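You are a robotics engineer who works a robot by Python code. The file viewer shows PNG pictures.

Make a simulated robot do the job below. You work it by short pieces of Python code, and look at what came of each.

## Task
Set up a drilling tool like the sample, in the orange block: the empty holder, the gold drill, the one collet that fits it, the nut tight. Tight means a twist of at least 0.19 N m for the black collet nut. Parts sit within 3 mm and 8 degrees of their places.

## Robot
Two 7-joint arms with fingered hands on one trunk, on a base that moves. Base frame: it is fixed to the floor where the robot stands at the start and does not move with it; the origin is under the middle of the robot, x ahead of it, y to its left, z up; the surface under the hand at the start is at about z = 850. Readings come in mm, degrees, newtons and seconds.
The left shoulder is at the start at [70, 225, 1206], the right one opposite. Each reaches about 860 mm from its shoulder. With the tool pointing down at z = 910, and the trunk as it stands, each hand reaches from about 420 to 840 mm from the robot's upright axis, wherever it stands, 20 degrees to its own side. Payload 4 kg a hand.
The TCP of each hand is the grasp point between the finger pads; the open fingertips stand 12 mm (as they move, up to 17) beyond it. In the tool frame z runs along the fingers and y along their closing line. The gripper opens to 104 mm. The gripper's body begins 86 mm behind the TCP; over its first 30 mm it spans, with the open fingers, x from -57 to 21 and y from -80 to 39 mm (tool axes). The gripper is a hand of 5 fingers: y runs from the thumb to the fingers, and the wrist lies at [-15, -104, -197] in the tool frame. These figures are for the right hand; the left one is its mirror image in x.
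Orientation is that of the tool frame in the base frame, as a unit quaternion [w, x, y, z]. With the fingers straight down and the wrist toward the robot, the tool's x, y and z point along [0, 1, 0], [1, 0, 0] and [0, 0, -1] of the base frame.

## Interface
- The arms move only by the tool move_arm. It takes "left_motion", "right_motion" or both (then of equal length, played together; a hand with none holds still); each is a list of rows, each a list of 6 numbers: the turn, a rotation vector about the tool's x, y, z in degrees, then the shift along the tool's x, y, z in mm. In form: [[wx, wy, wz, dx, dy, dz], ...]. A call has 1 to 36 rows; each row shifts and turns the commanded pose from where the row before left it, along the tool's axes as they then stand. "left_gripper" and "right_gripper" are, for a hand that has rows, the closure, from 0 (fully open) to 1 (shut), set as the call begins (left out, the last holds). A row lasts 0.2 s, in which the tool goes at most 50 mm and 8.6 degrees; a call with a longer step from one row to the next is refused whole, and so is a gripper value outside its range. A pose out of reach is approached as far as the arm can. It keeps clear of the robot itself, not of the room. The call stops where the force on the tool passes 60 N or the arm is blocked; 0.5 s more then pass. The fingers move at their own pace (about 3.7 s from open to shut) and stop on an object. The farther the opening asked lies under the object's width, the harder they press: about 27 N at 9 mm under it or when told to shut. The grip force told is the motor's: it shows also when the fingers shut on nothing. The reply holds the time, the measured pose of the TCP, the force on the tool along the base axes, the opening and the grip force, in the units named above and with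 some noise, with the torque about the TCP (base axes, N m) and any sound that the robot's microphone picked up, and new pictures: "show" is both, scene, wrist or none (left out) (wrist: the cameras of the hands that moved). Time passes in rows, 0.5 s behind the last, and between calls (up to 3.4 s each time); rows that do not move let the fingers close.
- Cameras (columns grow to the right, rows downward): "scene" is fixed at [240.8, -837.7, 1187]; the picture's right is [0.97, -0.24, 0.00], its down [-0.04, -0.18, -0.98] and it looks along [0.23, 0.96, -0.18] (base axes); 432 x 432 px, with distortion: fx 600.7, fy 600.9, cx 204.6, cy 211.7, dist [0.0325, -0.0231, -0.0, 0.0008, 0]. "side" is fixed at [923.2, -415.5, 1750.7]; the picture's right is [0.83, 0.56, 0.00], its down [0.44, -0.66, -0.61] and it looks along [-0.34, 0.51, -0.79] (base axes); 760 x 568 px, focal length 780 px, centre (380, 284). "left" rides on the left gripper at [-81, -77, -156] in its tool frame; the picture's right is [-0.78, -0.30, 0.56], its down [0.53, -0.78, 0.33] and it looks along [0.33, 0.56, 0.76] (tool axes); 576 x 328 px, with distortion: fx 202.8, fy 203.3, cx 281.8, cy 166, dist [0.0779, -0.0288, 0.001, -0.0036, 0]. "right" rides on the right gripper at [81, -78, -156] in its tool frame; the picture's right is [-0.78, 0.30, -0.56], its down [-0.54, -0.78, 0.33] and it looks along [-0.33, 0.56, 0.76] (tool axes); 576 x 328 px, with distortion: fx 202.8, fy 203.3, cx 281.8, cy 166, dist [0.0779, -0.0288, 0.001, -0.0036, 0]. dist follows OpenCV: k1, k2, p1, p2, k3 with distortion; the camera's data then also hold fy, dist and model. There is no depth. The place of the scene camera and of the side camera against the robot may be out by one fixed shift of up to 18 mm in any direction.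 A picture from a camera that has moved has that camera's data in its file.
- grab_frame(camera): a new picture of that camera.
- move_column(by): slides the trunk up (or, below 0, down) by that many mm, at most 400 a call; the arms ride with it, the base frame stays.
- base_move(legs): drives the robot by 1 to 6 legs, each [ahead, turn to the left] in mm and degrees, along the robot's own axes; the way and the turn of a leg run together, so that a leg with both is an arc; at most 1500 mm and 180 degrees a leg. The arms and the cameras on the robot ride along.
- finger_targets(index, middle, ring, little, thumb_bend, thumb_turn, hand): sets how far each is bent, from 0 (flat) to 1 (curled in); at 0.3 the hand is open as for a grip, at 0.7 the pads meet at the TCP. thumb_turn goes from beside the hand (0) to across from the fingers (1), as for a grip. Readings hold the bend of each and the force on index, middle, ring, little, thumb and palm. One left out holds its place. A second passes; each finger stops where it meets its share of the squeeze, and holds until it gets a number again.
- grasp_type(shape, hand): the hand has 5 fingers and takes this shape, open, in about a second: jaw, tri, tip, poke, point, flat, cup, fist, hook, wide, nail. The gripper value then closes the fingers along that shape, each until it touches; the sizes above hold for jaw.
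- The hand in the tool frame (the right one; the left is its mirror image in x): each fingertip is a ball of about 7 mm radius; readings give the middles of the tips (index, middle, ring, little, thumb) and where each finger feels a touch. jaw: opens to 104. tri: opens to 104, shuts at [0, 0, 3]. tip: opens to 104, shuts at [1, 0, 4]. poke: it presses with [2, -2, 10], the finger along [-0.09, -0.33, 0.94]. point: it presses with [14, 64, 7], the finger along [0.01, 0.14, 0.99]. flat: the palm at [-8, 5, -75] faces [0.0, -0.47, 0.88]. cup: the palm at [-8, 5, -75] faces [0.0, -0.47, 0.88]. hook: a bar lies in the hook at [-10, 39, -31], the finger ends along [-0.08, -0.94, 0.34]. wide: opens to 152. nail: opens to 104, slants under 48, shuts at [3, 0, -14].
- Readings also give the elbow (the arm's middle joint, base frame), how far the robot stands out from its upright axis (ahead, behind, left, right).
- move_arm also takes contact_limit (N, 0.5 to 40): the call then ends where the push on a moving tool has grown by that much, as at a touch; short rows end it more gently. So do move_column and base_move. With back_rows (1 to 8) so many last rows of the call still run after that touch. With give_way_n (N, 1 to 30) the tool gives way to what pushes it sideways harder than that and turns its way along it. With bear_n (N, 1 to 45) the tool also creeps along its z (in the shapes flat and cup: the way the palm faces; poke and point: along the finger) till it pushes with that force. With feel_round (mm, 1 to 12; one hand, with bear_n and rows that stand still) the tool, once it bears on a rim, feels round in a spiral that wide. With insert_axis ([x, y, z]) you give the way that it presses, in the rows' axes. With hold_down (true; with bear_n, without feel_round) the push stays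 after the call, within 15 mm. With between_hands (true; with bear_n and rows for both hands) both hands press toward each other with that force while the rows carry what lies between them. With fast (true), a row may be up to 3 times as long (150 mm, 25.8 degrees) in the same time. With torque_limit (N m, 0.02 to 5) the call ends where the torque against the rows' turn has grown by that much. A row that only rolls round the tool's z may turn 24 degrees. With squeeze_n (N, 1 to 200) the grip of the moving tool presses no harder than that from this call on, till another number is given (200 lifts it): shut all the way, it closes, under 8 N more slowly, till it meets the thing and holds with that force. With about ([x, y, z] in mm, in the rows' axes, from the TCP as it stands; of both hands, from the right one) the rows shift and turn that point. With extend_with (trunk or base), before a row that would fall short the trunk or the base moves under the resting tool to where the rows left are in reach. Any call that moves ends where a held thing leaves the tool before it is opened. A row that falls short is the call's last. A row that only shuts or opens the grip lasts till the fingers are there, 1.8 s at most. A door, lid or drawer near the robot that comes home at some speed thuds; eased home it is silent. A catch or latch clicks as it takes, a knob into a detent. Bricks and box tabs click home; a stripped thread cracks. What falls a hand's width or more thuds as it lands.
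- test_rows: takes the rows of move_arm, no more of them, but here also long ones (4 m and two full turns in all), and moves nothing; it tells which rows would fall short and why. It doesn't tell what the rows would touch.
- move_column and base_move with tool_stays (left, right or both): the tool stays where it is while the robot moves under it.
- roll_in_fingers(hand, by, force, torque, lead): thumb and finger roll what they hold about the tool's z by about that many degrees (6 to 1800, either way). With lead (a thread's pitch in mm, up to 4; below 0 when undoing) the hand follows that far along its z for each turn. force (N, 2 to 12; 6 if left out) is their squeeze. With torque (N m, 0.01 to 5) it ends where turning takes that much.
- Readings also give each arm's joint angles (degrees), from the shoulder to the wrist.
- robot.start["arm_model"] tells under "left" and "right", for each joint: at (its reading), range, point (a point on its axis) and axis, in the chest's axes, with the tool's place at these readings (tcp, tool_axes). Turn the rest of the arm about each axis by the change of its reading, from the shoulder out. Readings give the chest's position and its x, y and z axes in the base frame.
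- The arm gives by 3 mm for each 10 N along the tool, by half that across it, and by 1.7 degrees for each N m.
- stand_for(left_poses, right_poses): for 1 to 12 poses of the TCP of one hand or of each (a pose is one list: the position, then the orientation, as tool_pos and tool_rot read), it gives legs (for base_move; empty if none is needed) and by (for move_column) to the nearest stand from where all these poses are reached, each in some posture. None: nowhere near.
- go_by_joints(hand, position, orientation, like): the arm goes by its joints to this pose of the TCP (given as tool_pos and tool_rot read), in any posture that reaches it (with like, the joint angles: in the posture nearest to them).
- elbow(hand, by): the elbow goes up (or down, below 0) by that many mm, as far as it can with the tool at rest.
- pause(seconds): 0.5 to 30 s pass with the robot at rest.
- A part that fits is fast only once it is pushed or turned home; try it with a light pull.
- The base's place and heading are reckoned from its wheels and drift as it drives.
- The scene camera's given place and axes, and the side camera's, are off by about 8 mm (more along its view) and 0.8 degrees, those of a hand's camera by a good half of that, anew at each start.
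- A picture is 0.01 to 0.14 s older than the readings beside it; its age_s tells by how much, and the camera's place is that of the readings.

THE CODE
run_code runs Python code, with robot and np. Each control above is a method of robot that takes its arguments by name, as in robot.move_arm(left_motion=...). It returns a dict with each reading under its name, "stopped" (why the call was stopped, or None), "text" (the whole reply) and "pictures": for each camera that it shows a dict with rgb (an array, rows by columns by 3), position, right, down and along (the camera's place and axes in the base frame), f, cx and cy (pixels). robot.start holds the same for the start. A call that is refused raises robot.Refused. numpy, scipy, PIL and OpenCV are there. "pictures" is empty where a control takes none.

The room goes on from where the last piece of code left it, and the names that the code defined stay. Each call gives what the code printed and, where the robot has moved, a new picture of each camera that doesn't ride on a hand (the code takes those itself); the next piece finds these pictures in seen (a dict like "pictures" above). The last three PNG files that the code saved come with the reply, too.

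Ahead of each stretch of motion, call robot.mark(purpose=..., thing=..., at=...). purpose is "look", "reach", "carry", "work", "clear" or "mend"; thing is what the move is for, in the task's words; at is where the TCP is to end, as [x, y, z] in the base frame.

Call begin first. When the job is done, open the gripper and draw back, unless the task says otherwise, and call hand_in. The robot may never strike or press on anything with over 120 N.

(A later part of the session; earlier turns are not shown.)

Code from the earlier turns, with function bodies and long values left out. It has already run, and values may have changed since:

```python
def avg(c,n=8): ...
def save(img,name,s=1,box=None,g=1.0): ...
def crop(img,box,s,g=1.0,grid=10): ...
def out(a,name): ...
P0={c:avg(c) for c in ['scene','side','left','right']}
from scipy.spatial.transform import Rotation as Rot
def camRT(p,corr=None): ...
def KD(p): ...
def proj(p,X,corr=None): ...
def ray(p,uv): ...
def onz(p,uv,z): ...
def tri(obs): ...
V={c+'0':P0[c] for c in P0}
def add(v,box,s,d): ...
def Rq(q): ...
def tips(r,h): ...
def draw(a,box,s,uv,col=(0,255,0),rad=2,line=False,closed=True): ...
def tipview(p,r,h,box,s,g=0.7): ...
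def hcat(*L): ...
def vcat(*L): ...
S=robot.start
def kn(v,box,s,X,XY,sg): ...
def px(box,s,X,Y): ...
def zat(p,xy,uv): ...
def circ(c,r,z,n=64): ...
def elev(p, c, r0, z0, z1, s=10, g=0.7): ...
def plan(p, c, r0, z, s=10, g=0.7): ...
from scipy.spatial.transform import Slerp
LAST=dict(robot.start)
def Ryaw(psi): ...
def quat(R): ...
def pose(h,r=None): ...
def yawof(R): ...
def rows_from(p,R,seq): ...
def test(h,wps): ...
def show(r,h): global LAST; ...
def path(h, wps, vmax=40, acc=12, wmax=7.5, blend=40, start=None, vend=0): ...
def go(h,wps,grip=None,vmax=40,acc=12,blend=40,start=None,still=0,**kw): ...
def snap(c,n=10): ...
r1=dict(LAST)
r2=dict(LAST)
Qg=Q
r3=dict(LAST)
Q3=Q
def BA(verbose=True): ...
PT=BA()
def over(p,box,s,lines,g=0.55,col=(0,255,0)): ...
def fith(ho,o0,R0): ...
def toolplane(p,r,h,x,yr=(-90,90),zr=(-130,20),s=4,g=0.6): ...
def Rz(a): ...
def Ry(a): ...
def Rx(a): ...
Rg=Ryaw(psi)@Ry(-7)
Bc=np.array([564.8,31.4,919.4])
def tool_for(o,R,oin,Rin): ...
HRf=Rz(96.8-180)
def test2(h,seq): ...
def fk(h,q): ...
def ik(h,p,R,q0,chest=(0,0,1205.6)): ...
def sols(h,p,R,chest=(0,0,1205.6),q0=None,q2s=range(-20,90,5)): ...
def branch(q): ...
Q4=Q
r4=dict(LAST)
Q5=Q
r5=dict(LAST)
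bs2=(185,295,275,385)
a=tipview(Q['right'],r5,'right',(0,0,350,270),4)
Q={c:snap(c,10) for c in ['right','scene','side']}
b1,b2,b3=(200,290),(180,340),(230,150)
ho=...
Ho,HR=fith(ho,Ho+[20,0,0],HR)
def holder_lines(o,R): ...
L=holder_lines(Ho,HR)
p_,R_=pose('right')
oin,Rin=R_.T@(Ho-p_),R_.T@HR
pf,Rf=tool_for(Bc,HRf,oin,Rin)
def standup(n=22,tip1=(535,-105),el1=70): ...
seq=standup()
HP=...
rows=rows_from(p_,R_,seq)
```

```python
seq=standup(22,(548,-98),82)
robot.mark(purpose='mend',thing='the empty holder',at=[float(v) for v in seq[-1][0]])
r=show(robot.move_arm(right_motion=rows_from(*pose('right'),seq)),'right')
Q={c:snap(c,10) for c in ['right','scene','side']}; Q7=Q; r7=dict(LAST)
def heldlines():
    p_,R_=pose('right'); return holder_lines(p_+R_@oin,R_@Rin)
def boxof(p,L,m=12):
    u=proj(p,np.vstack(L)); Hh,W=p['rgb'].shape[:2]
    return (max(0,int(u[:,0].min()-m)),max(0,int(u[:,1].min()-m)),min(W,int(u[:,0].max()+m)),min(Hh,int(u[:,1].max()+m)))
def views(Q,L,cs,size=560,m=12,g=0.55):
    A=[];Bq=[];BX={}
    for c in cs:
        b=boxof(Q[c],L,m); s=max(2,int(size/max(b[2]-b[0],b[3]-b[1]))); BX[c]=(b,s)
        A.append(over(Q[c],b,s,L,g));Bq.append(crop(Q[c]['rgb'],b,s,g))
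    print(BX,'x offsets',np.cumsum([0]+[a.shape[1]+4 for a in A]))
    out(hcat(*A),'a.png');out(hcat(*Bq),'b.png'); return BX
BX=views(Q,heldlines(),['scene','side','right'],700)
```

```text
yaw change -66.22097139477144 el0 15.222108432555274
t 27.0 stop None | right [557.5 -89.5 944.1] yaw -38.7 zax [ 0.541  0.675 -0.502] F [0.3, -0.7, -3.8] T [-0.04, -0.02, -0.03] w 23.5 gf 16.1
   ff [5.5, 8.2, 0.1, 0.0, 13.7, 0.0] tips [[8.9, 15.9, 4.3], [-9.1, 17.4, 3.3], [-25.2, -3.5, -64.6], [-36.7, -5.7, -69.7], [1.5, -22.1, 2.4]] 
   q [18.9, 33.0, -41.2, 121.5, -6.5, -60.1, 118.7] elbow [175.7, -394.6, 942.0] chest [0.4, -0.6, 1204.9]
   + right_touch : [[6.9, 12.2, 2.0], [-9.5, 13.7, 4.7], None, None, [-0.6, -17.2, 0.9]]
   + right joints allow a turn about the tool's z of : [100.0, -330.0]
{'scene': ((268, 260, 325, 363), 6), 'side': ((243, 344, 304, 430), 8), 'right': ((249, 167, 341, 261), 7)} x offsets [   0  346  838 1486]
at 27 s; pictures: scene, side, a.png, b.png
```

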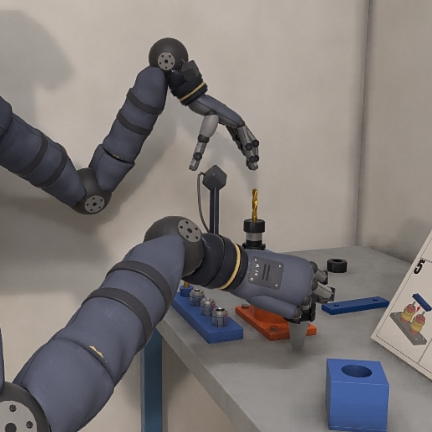

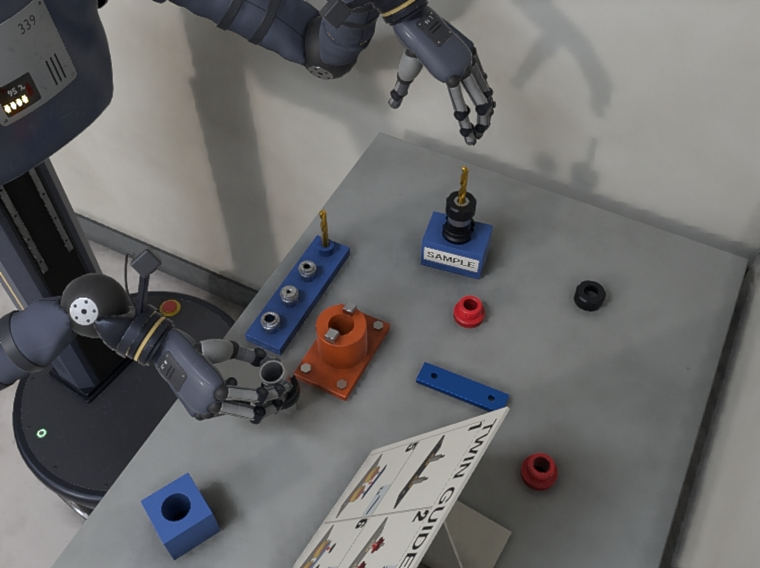

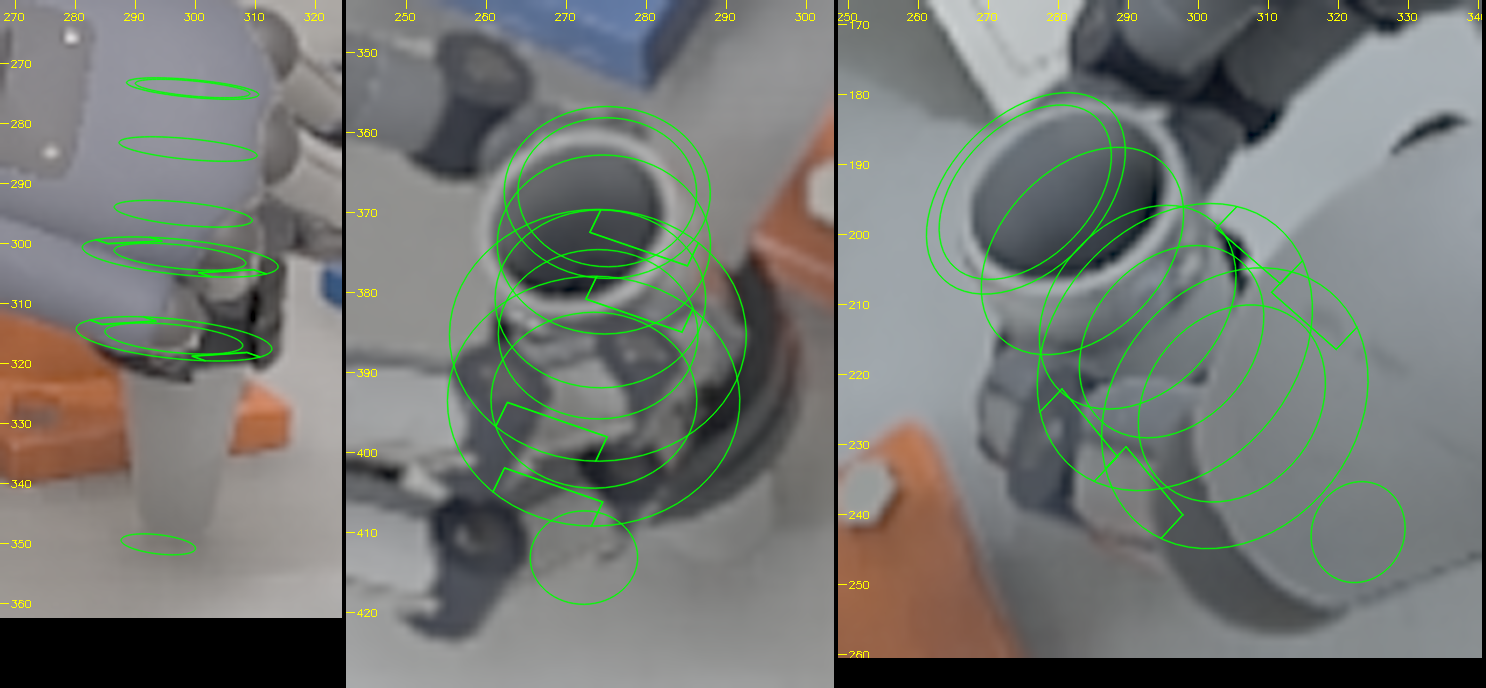

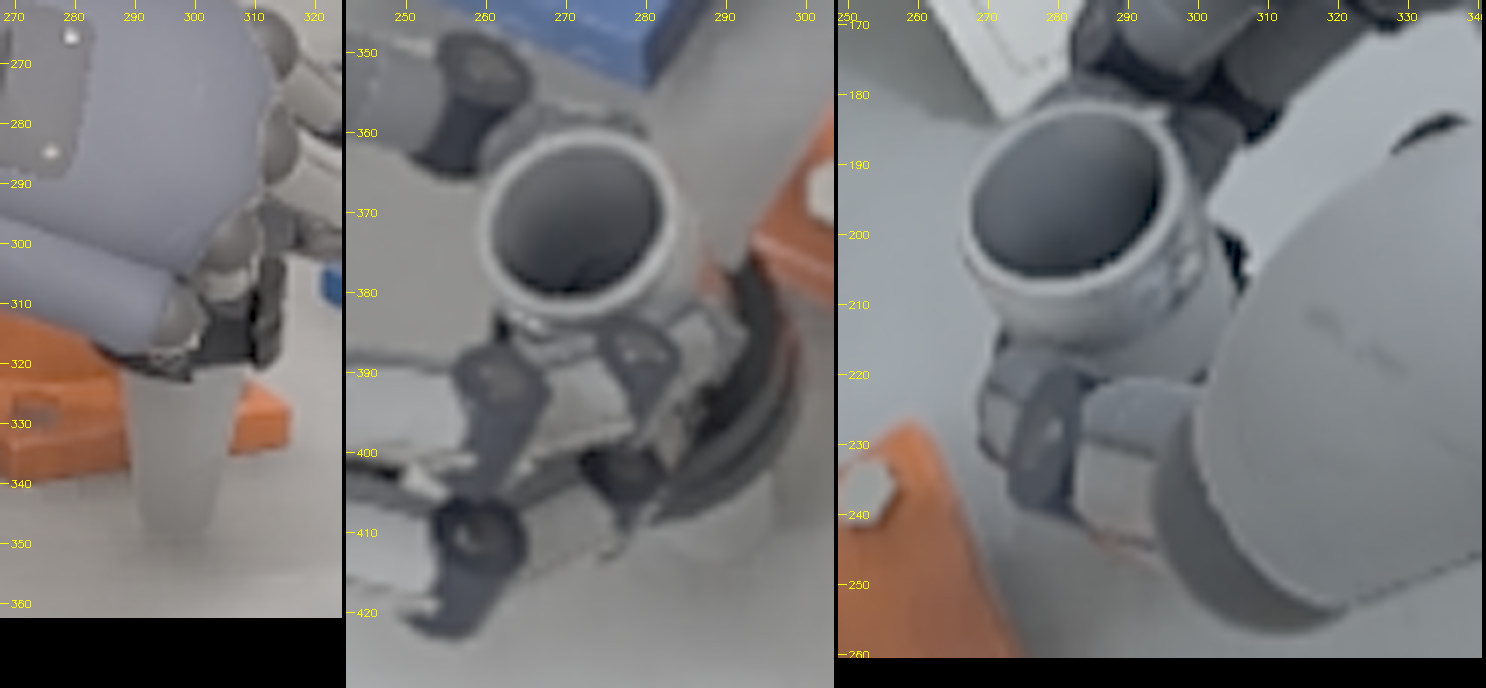

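```python
def ob(c,X,Y,m): return (Q[c],px(BX[c][0],BX[c][1],X,Y),m)
p_,R_=pose('right')
ho=[ob('scene',175,533,(0,0,-48)),ob('side',232,219,(0,0,58)),ob('side',376,515,(0,0,-48)),ob('right',228,194,(0,0,58)),ob('scene',190,380,(20.8,-8,0)),ob('scene',268,368,(20.8,8,0))]
Ho,HR=fith(ho,p_+R_@oin,R_@Rin); print(Ho,HR.round(3),'slot dir',np.degrees(np.arctan2(HR[1,0],HR[0,0])))
oin,Rin=R_.T@(Ho-p_),R_.T@HR; print('in tool',oin,Rin.round(3))
print('tips in holder frame',((np.array(r7['right_fingertips'])-oin)@Rin).round(1))
L=heldlines(); print('lowest',L[0][:,2].min())
BX=views(Q,L,['scene','side','right'],700)
print(r7['text'])
```

```text
[ 0.1 -1.6  0.5 -0.  -0.4  0.6  0.1  0.1  1.1  0.5 -1.6  0.5]
[557.25531156 -84.66112421 904.45428101] [[ 0.12   0.992 -0.043]
 [-0.988  0.115 -0.106]
 [-0.1    0.056  0.993]] slot dir -83.04737725273321
in tool [-32.48097627  -3.22117486  23.01885832] [[-0.436  0.404  0.804]
 [ 0.712  0.702  0.033]
 [-0.551  0.587 -0.593]]
tips in holder frame [[  5.9  19.2  45. ]
 [ 15.4  12.4  31.2]
 [ 44.9 -48.6  57.8]
 [ 51.2 -57.8  51.5]
 [-16.9 -11.6  39. ]]
lowest 855.7965677555751
{'scene': ((269, 261, 326, 361), 7), 'side': ((247, 347, 311, 426), 8), 'right': ((253, 168, 329, 260), 7)} x offsets [   0  403  919 1455]
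t: 27.0
left_tool_pos: [546.7, 273.6, 1080.5]
left_tool_rot: [0.0, 0.707, 0.708, -0.001]
left_ft_force: [-0.6, -0.5, 0.5]
left_torque: [0.01, 0.01, 0.02]
left_grip_width: 103.8
left_gripper_force: 0.1
left_shape: jaw
left_bend: [0.3, 0.3, 0.3, 0.3, 0.3, 0.97]
left_finger forces: [0.0, 0.0, 0.0, 0.0, 0.0, 0.0]
left_fingertips: [[-6.2, 57.7, 2.5], [11.3, 58.6, 3.8], [27.3, 60.3, -0.1], [43.1, 57.1, -19.5], [0.0, -59.5, 2.7]]
left_joint angles: [46.6, 29.3, -9.7, 113.7, 33.8, -115.0, 21.5]
left_elbow: [297.6, 381.3, 1019.2]
right_tool_pos: [557.5, -89.5, 944.1]
right_tool_rot: [-0.216, 0.781, 0.375, 0.45]
right_ft_force: [0.3, -0.7, -3.8]
right_torque: [-0.04, -0.02, -0.03]
right_grip_width: 23.5
right_gripper_force: 16.1
right_shape: tri
right_bend: [0.63, 0.61, 1.0, 1.0, 0.58, 1.0]
right_finger forces: [5.5, 8.2, 0.1, 0.0, 13.7, 0.0]
right_fingertips: [[8.9, 15.9, 4.3], [-9.1, 17.4, 3.3], [-25.2, -3.5, -64.6], [-36.7, -5.7, -69.7], [1.5, -22.1, 2.4]]
right_touch: [[6.9, 12.2, 2.0], [-9.5, 13.7, 4.7], -, -, [-0.6, -17.2, 0.9]]
right_joint angles: [18.9, 33.0, -41.2, 121.5, -6.5, -60.1, 118.7]
right_elbow: [175.7, -394.6, 942.0]
right joints allow a turn about the tool's z of: [100.0, -330.0]
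trunk travel left (down, up): [-701.0, 239.0]
robot x, y, heading: [2.0, -2.0, 0.2]
stands out: [623.0, 270.0, 457.0, 471.0]
chest position: [0.4, -0.6, 1204.9]
chest axes: [[1.0, 0.0, -0.0006], [0.0, 1.0, 0.0], [0.0006, 0.0, 1.0]]
at 27 s; pictures: a.png, b.png
```

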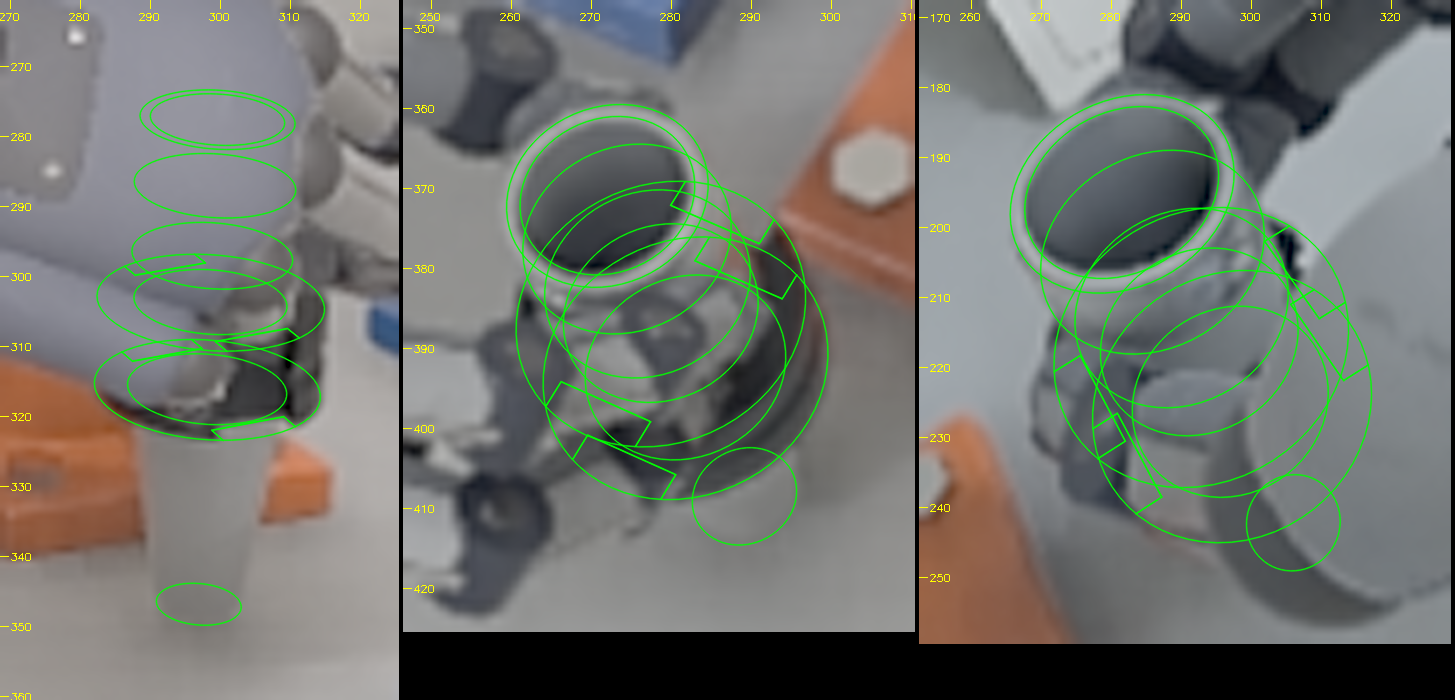

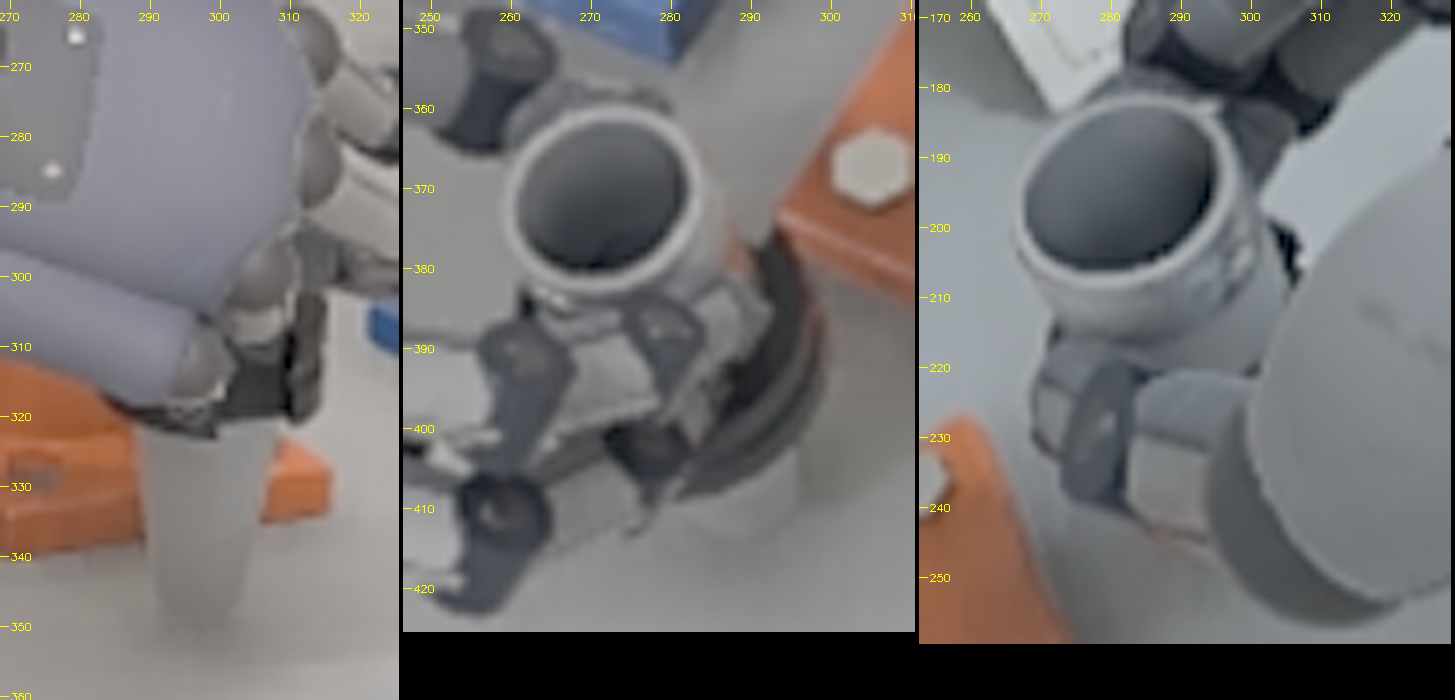

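```python
def twisted(oin,Rin,a):
    c=np.array([0,-2,2.]);M=Ry(a); return c+M@(oin-c),M@Rin
o2,R2=twisted(oin,Rin,4); print(R2[:,2])
pf,Rf=tool_for(Bc+[0,0,62],HRf,o2,R2); print(pf)
p_,R_=pose('right')
robot.mark(purpose='carry',thing='the empty holder',at=[float(pf[0]),float(pf[1]),float(pf[2]-62)])
Rm=Slerp([0,1],Rot.from_matrix([R_,Rf]))(0.4).as_matrix()
r=go('right',[((p_[0]+1,p_[1]+18,pf[2]+8),Rm),(pf,Rf)],vmax=22,acc=7,blend=30)
Q={c:snap(c,8) for c in ['right','scene','side','left']}; Q8=Q; r8=dict(LAST)
BX=views(Q,heldlines()+[circ(Bc,16,919.4)],['scene','side','right','left'],640)
```

```text
[ 0.76094697  0.0325373  -0.64799771]
[ 566.82861958   30.86248449 1021.39639528]
t 30.3 stop None | right [ 568.1   30.  1023.4] yaw -38.5 zax [ 0.494  0.585 -0.643] F [-0.2, -0.2, -5.0] T [-0.04, 0.02, -0.01] w 23.3 gf 15.6
   ff [5.6, 7.9, 0.0, 0.0, 13.6, 0.1] tips [[8.9, 15.9, 4.3], [-9.1, 17.4, 3.3], [-25.2, -3.5, -64.6], [-36.7, -5.7, -69.7], [0.1, -21.8, 3.6]] 
   q [41.4, 11.5, -52.7, 115.4, -5.3, -90.8, 111.1] elbow [296.3, -273.7, 967.3] chest [0.8, -0.5, 1204.9]
   + right_touch : [[7.9, 12.1, 2.0], [-9.3, 13.1, 5.1], None, None, [0.2, -17.0, 2.0]]
   + right joints allow a turn about the tool's z of : [40.0, -360.0]
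{'scene': ((249, 192, 303, 296), 6), 'side': ((307, 243, 368, 346), 6), 'right': ((251, 166, 327, 271), 6), 'left': ((503, 0, 576, 136), 4)} x offsets [   0  328  698 1158 1454]
at 30 s; pictures: scene, side, a.png, b.png
```

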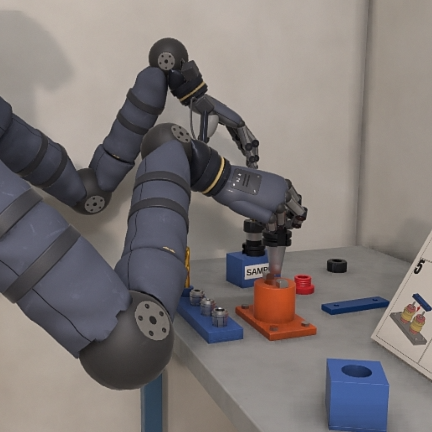

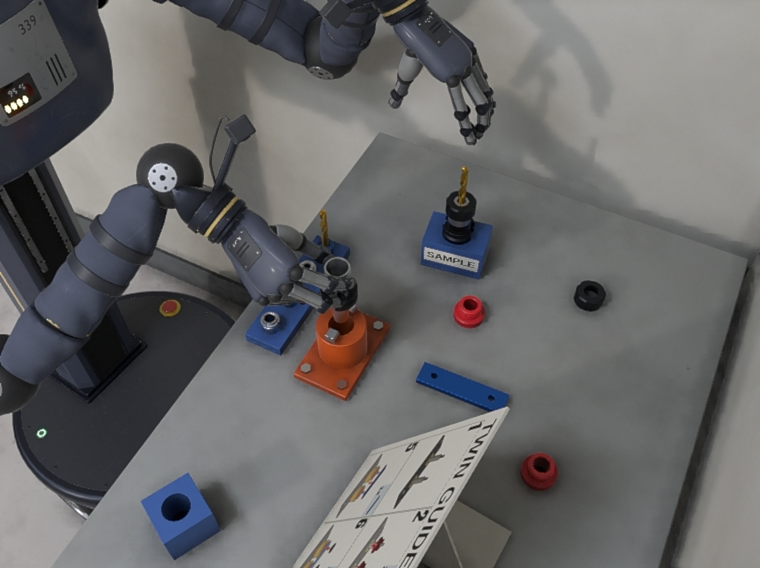

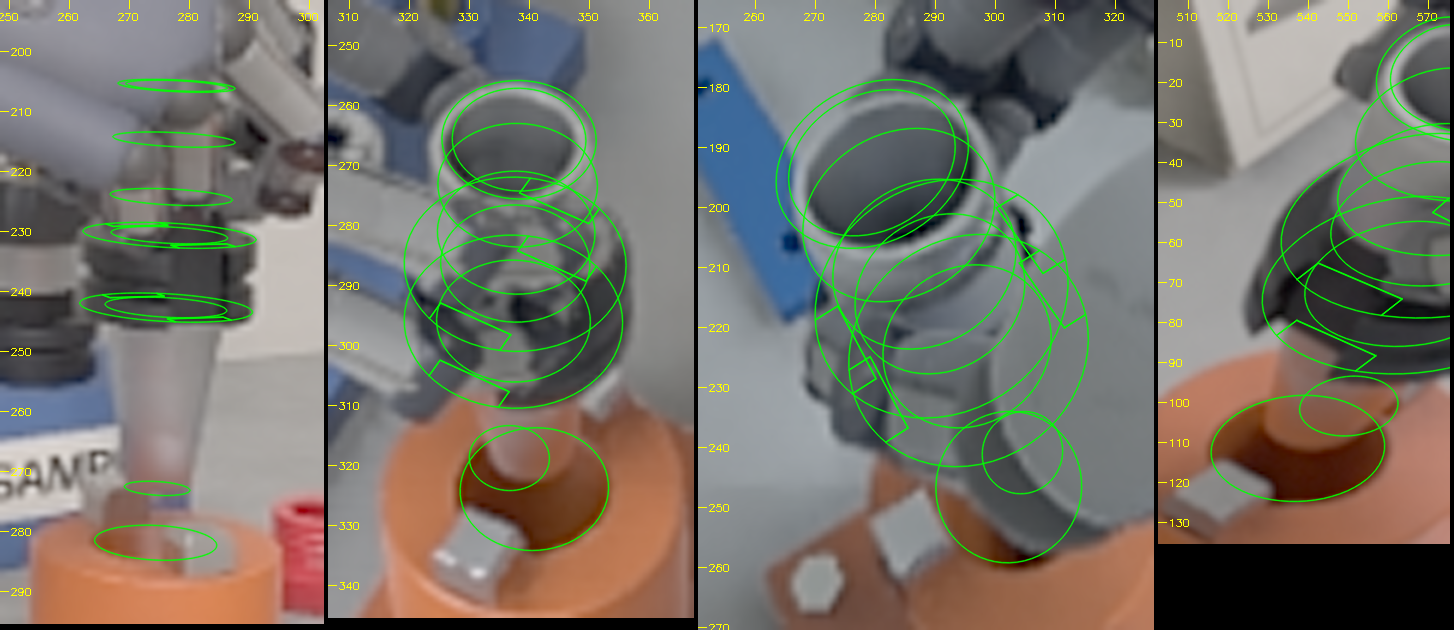

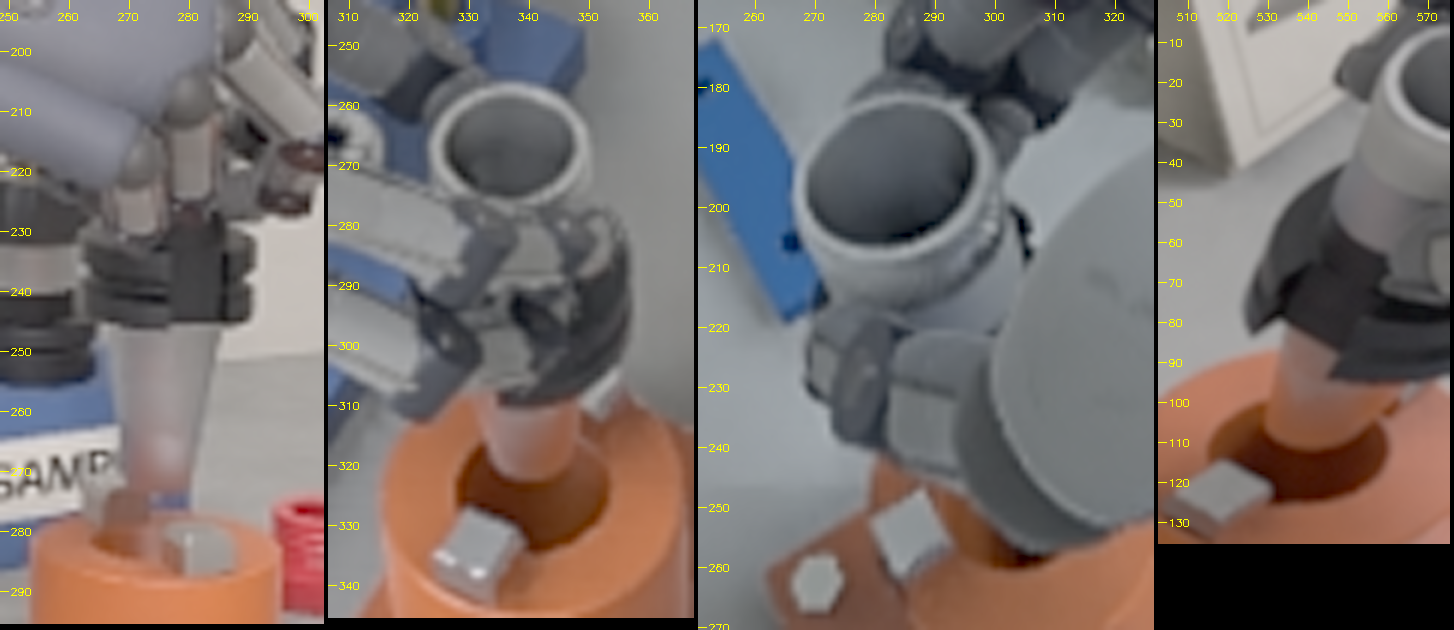

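```python
p_,R_=pose('right'); Q['left']['vc']=P0['left']['vc']
ho=[ob('scene',157,490,(0,0,-48)),ob('scene',168,326,(20.8,-8,0)),ob('scene',222,324,(20.8,8,0)),ob('side',182,146,(0,0,58)),ob('side',202,450,(0,0,-48)),ob('right',193,176,(0,0,58)),
    ob('left',156,420,(0,0,-48)),ob('left',96,335,(-20.8,8,0)),ob('left',175,378,(-20.8,-8,0))]
Ho,HR=fith(ho,p_+R_@oin,R_@Rin); print(Ho,HR.round(3),'slot dir',np.degrees(np.arctan2(HR[1,0],HR[0,0])))
oin,Rin=R_.T@(Ho-p_),R_.T@HR; print('in tool',oin,Rin.round(3))
print('tips in holder frame',((np.array(r8['right_fingertips'])-oin)@Rin).round(1))
BX=views(Q,heldlines()+[circ(Bc,16,919.4)],['scene','side','right','left'],640)
print(tool_for(Bc,HRf,oin,Rin))
```

```text
[-0.2 -0.2 -0.4  1.1  0.2  0.9 -0.5 -0.3  0.5 -0.3 -1.  -0.6 -0.1 -0.6  1.2  0.5 -0.5 -0.3]
[564.78340752  31.25929902 981.63411898] [[ 0.051  0.999  0.001]
 [-0.999  0.051 -0.016]
 [-0.016  0.     1.   ]] slot dir -87.0609327216069
in tool [-32.55643926  -4.831539    25.95590358] [[-0.512  0.406  0.757]
 [ 0.661  0.749  0.046]
 [-0.548  0.524 -0.652]]
tips in holder frame [[  4.3  21.   46.4]
 [ 15.1  14.3  33.5]
 [ 46.8 -43.4  64.7]
 [ 54.  -52.4  59.2]
 [-15.7 -11.1  38.5]]
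{'scene': ((249, 193, 302, 296), 6), 'side': ((307, 244, 368, 346), 6), 'right': ((253, 168, 326, 271), 6), 'left': ((503, 0, 576, 136), 4)} x offsets [   0  322  692 1134 1430]
(array([568.11544328,  31.03957327, 961.1833982 ]), array([[ 0.342725  ,  0.82182822,  0.45512411],
       [ 0.55662013, -0.56791373,  0.60633986],
       [ 0.75677844,  0.04552341, -0.65208436]]))
at 30 s; pictures: a.png, b.png
```

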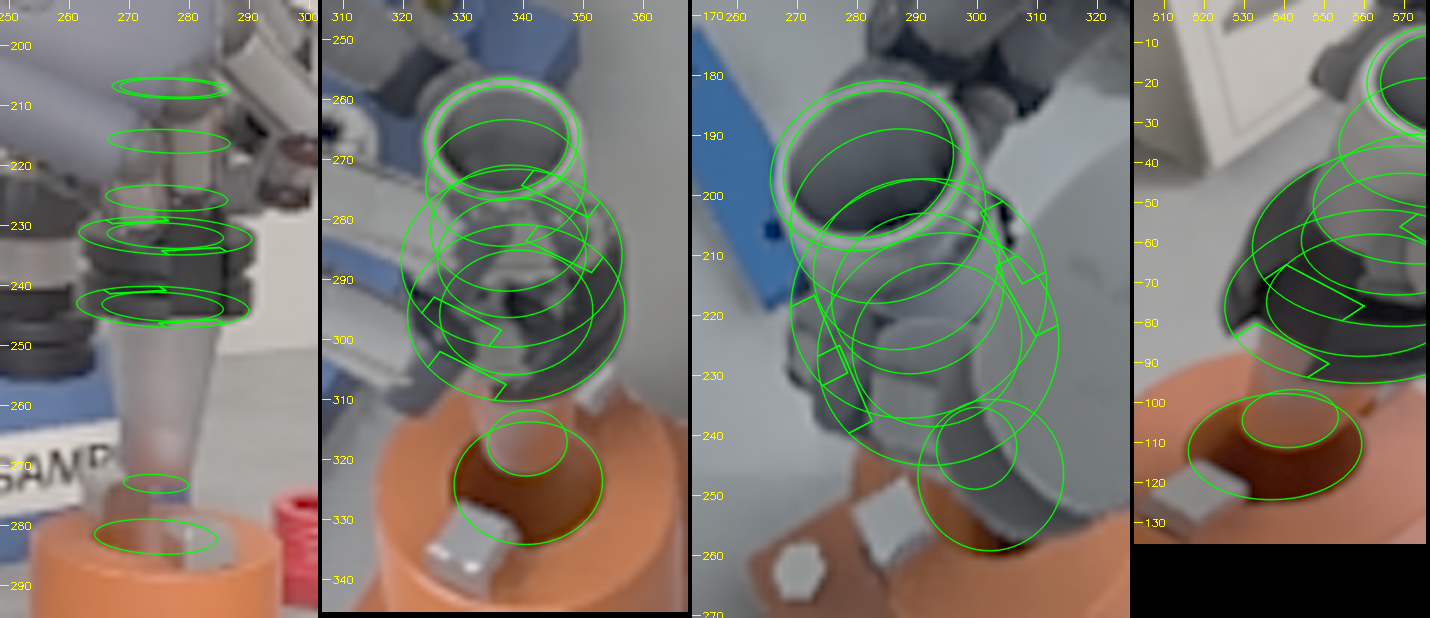

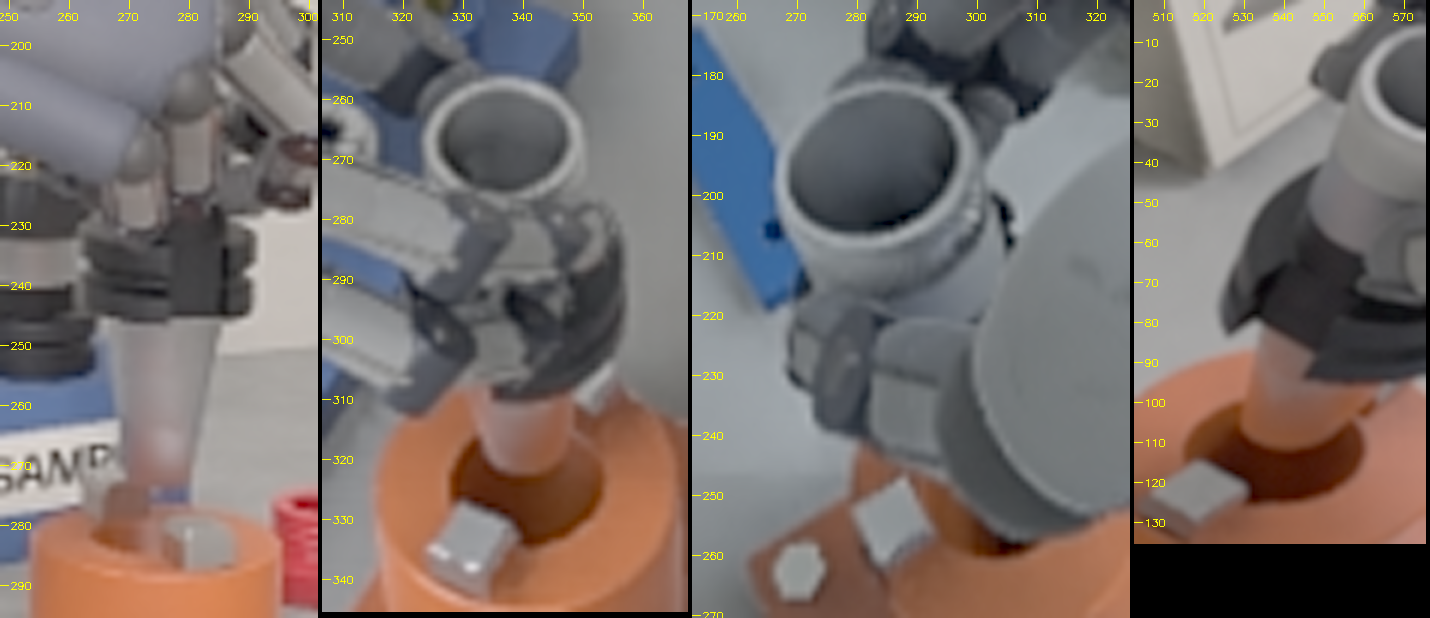

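```python
o2,R2=twisted(oin,Rin,1.5)
pf,Rf=tool_for(Bc+[-0.2,0,0],HRf,o2,R2)
r=go('right',[(pf+[0,0,30],Rf),(pf+[0,0,-3],Rf)],vmax=5,acc=3,blend=5,contact_limit=8,still=0)
Q={c:snap(c,8) for c in ['right','scene','side','left']}; Q9=Q; r9=dict(LAST)
BX=views(Q,holder_lines(Bc,HRf),['scene','side','right','left'],640)
```

```text
t 33.7 stop None | right [566.8  31.2 959.6] yaw -34.8 zax [ 0.448  0.588 -0.674] F [1.1, -0.5, -2.8] T [0.02, -0.02, 0.03] w 23.2 gf 15.9
   ff [4.8, 9.4, 0.0, 0.0, 13.4, 0.0] tips [[8.9, 15.9, 4.3], [-8.3, 17.4, 4.6], [-25.2, -3.5, -64.6], [-36.7, -5.7, -69.7], [0.1, -21.8, 3.6]] 
   q [36.3, 15.0, -55.7, 111.9, -6.8, -80.9, 111.1] elbow [272.7, -293.8, 953.8] chest [0.5, 0.1, 1206.2]
   + right_touch : [[8.6, 12.2, 2.0], [-8.3, 13.3, 3.9], None, None, [-0.9, -17.4, 1.8]]
   + right joints allow a turn about the tool's z of : [80.0, -360.0]
{'scene': ((248, 231, 300, 324), 6), 'side': ((310, 275, 370, 361), 7), 'right': ((253, 167, 324, 258), 7), 'left': ((495, 50, 576, 149), 6)} x offsets [   0  316  740 1241 1731]
at 34 s; pictures: scene, side, a.png, b.png
```

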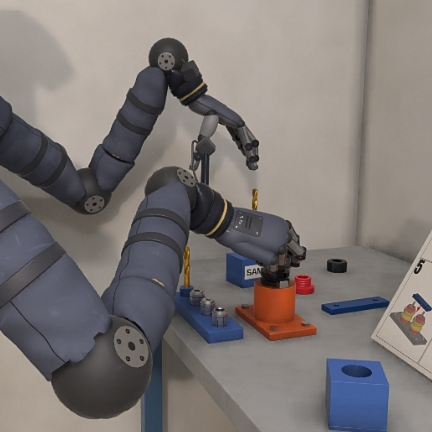

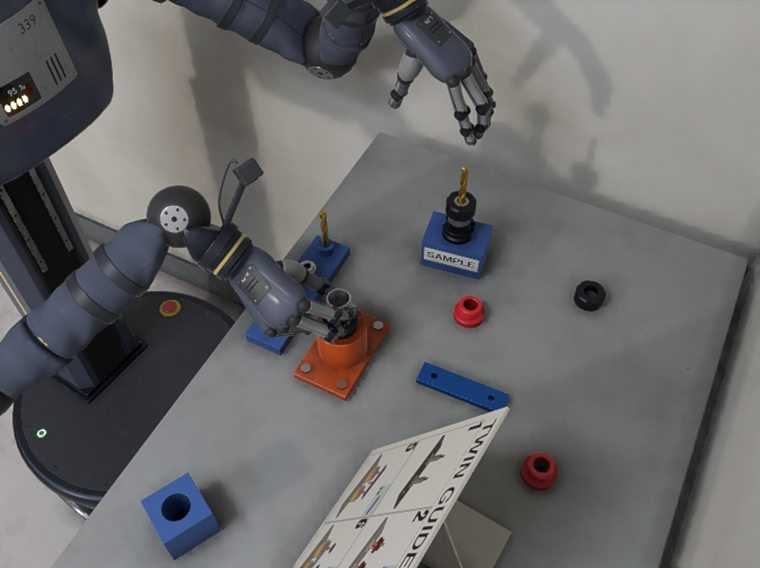

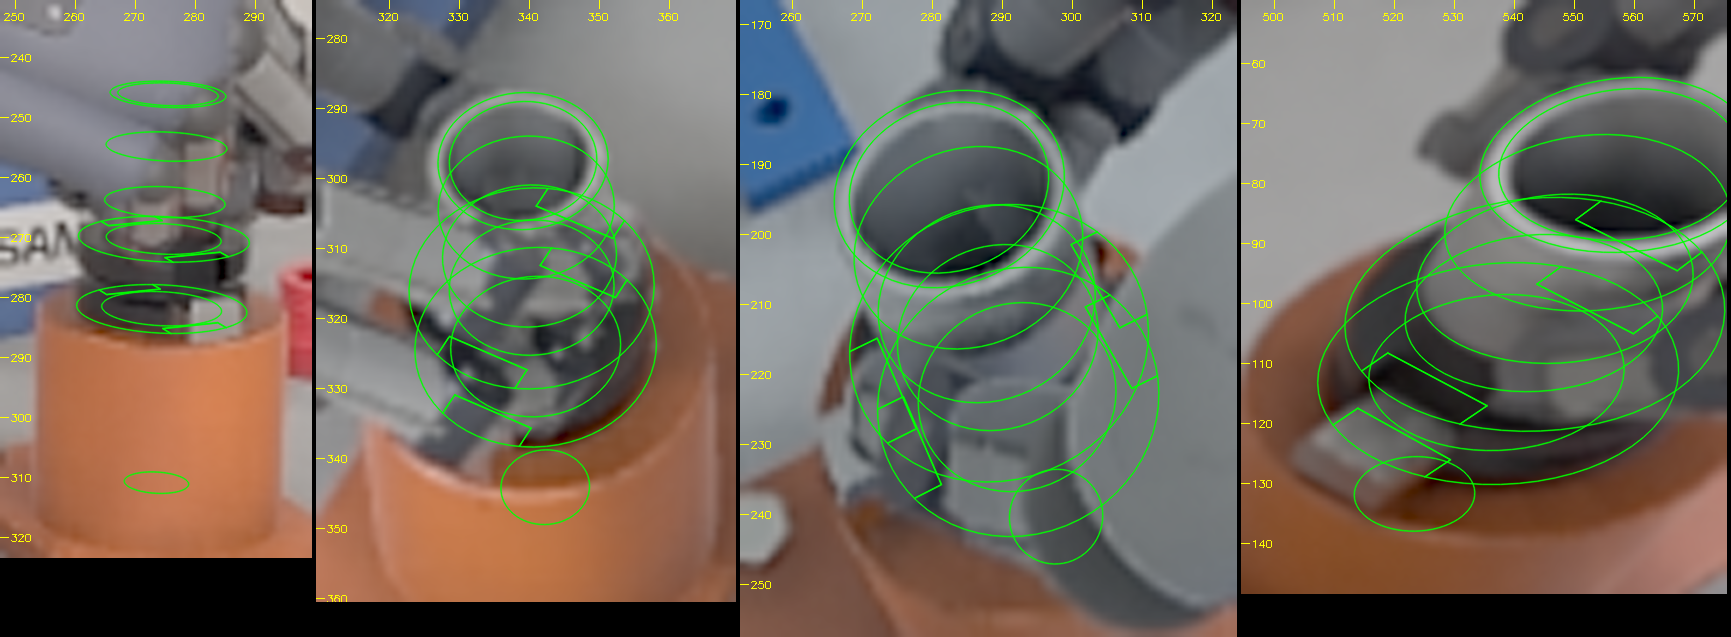

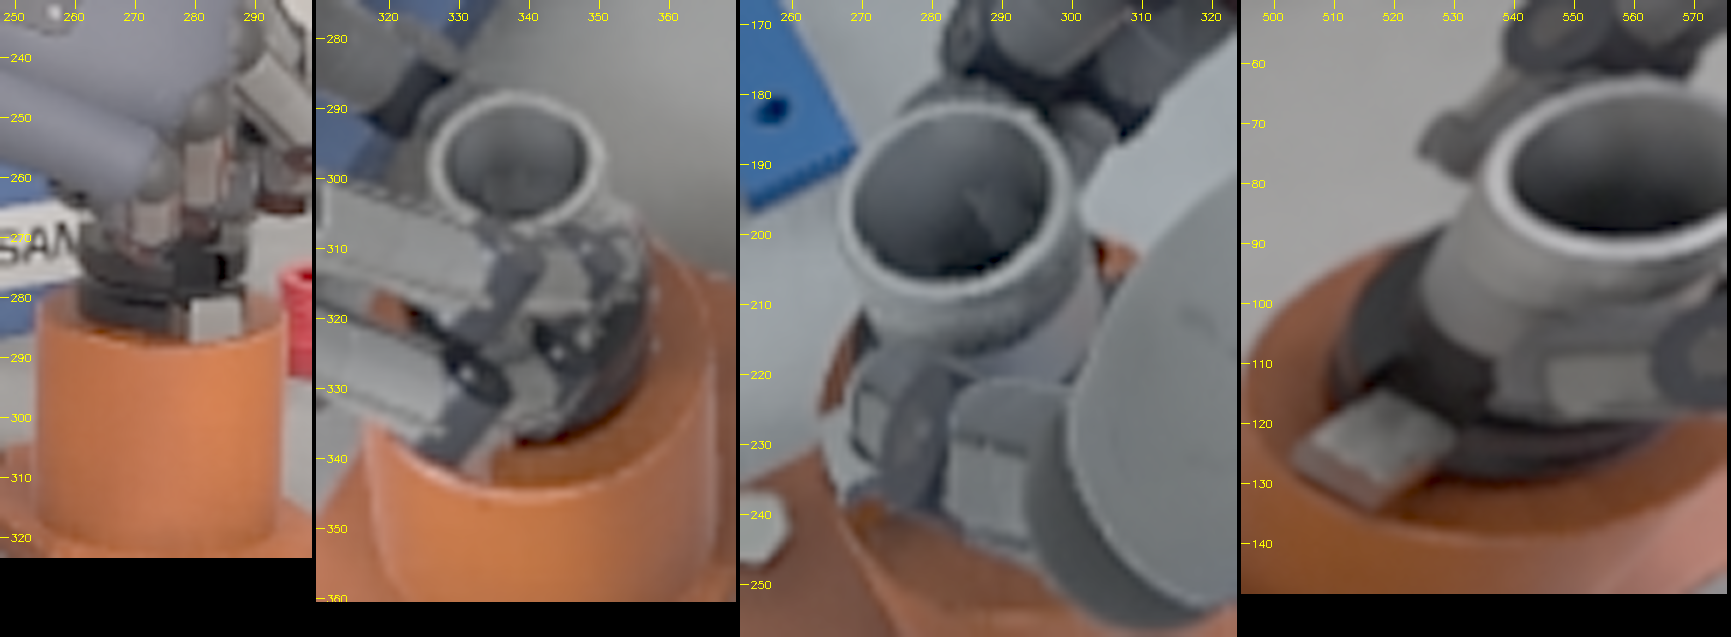

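```python
p_,R_=pose('right')
robot.mark(purpose='work',thing='the empty holder',at=[float(p_[0]),float(p_[1]),float(p_[2]-2)])
r=go('right',[(p_+[0,0,-4],R_)],vmax=1.5,acc=1.5,contact_limit=8)
robot.mark(purpose='clear',thing='the empty holder',at=[float(p_[0]-15),float(p_[1]-18),1015.])
r=show(robot.move_arm(right_motion=[[0]*6],right_gripper=0.53),'right')
Q={c:snap(c,8) for c in ['right','scene','side','left']}; Q10=Q; r10=dict(LAST)
Q['left']['vc']=P0['left']['vc']
BX=views(Q,holder_lines(Bc,HRf),['scene','side','right','left'],640)
out(hcat(elev(Q5['right'],PT['c2'],18,850,905,12),elev(Q5['right'],PT['c1'],18,850,905,12),elev(Q4['right'],PT['c1'],18,850,905,12)),'c.png')
p_,R_=pose('right')
print(test2('right',[(p_+[-15,-18,55],R_),((454.8,100.9,985),Ryaw(0)),((454.8,100.9,887),Ryaw(0)),((454.8,100.9,1020),Ryaw(0)),((565,31,1020),Ryaw(0))]))
```

```text
t 34.7 stop None | right [566.   30.1 957.8] yaw -34.8 zax [ 0.451  0.589 -0.671] F [2.3, 0.8, 4.3] T [0.01, -0.07, 0.05] w 23.2 gf 16.9
   ff [5.8, 10.3, 0.1, 0.0, 13.9, 0.0] tips [[8.9, 15.9, 4.3], [-8.3, 17.4, 4.6], [-25.2, -3.5, -64.6], [-36.7, -5.7, -69.7], [0.8, -20.8, 3.8]] 
   q [36.0, 15.1, -55.7, 111.8, -7.1, -80.3, 111.2] elbow [270.9, -294.2, 952.8] chest [0.1, 0.3, 1206.2]
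   + right_touch : [[8.1, 12.2, 2.6], [-8.0, 14.6, 5.5], None, None, [0.7, -16.0, 2.1]]
   + right joints allow a turn about the tool's z of : [90.0, -360.0]
t 37.9 stop None | right [567.5  30.6 957.1] yaw -34.6 zax [ 0.444  0.59  -0.675] F [0.2, -0.5, -0.3] T [0.0, 0.03, -0.02] w 48.4 gf 0.2
   ff [0.0, 0.0, 0.0, 0.0, 0.0, 0.0] tips [[9.2, 32.5, 4.1], [-8.3, 30.5, 4.3], [-25.2, -7.5, -54.6], [-36.4, -8.0, -62.0], [1.3, -32.4, 3.6]] 
   q [36.2, 14.9, -55.3, 111.7, -6.4, -80.6, 110.9] elbow [269.4, -294.5, 952.7] chest [0.1, 0.1, 1206.1]
   + left_mean force : [0.03, -0.02, -0.08]
   + right_mean force : [0.17, 0.32, -0.08]
   + right joints allow a turn about the tool's z of : [60.0, -360.0]
{'scene': ((248, 231, 300, 324), 6), 'side': ((310, 275, 370, 361), 7), 'right': ((254, 166, 325, 258), 6), 'left': ((495, 48, 576, 149), 6)} x offsets [   0  316  740 1170 1660]
every row is in reach
right fingertips at the last pose, as now bent (base frame): [[597.0, 41.0, 1013.0], [596.0, 24.0, 1013.0], [557.0, 7.0, 1072.0], [556.0, -4.0, 1079.0], [533.0, 33.0, 1014.0]]
at 38 s; pictures: scene, side, a.png, b.png, c.png
```

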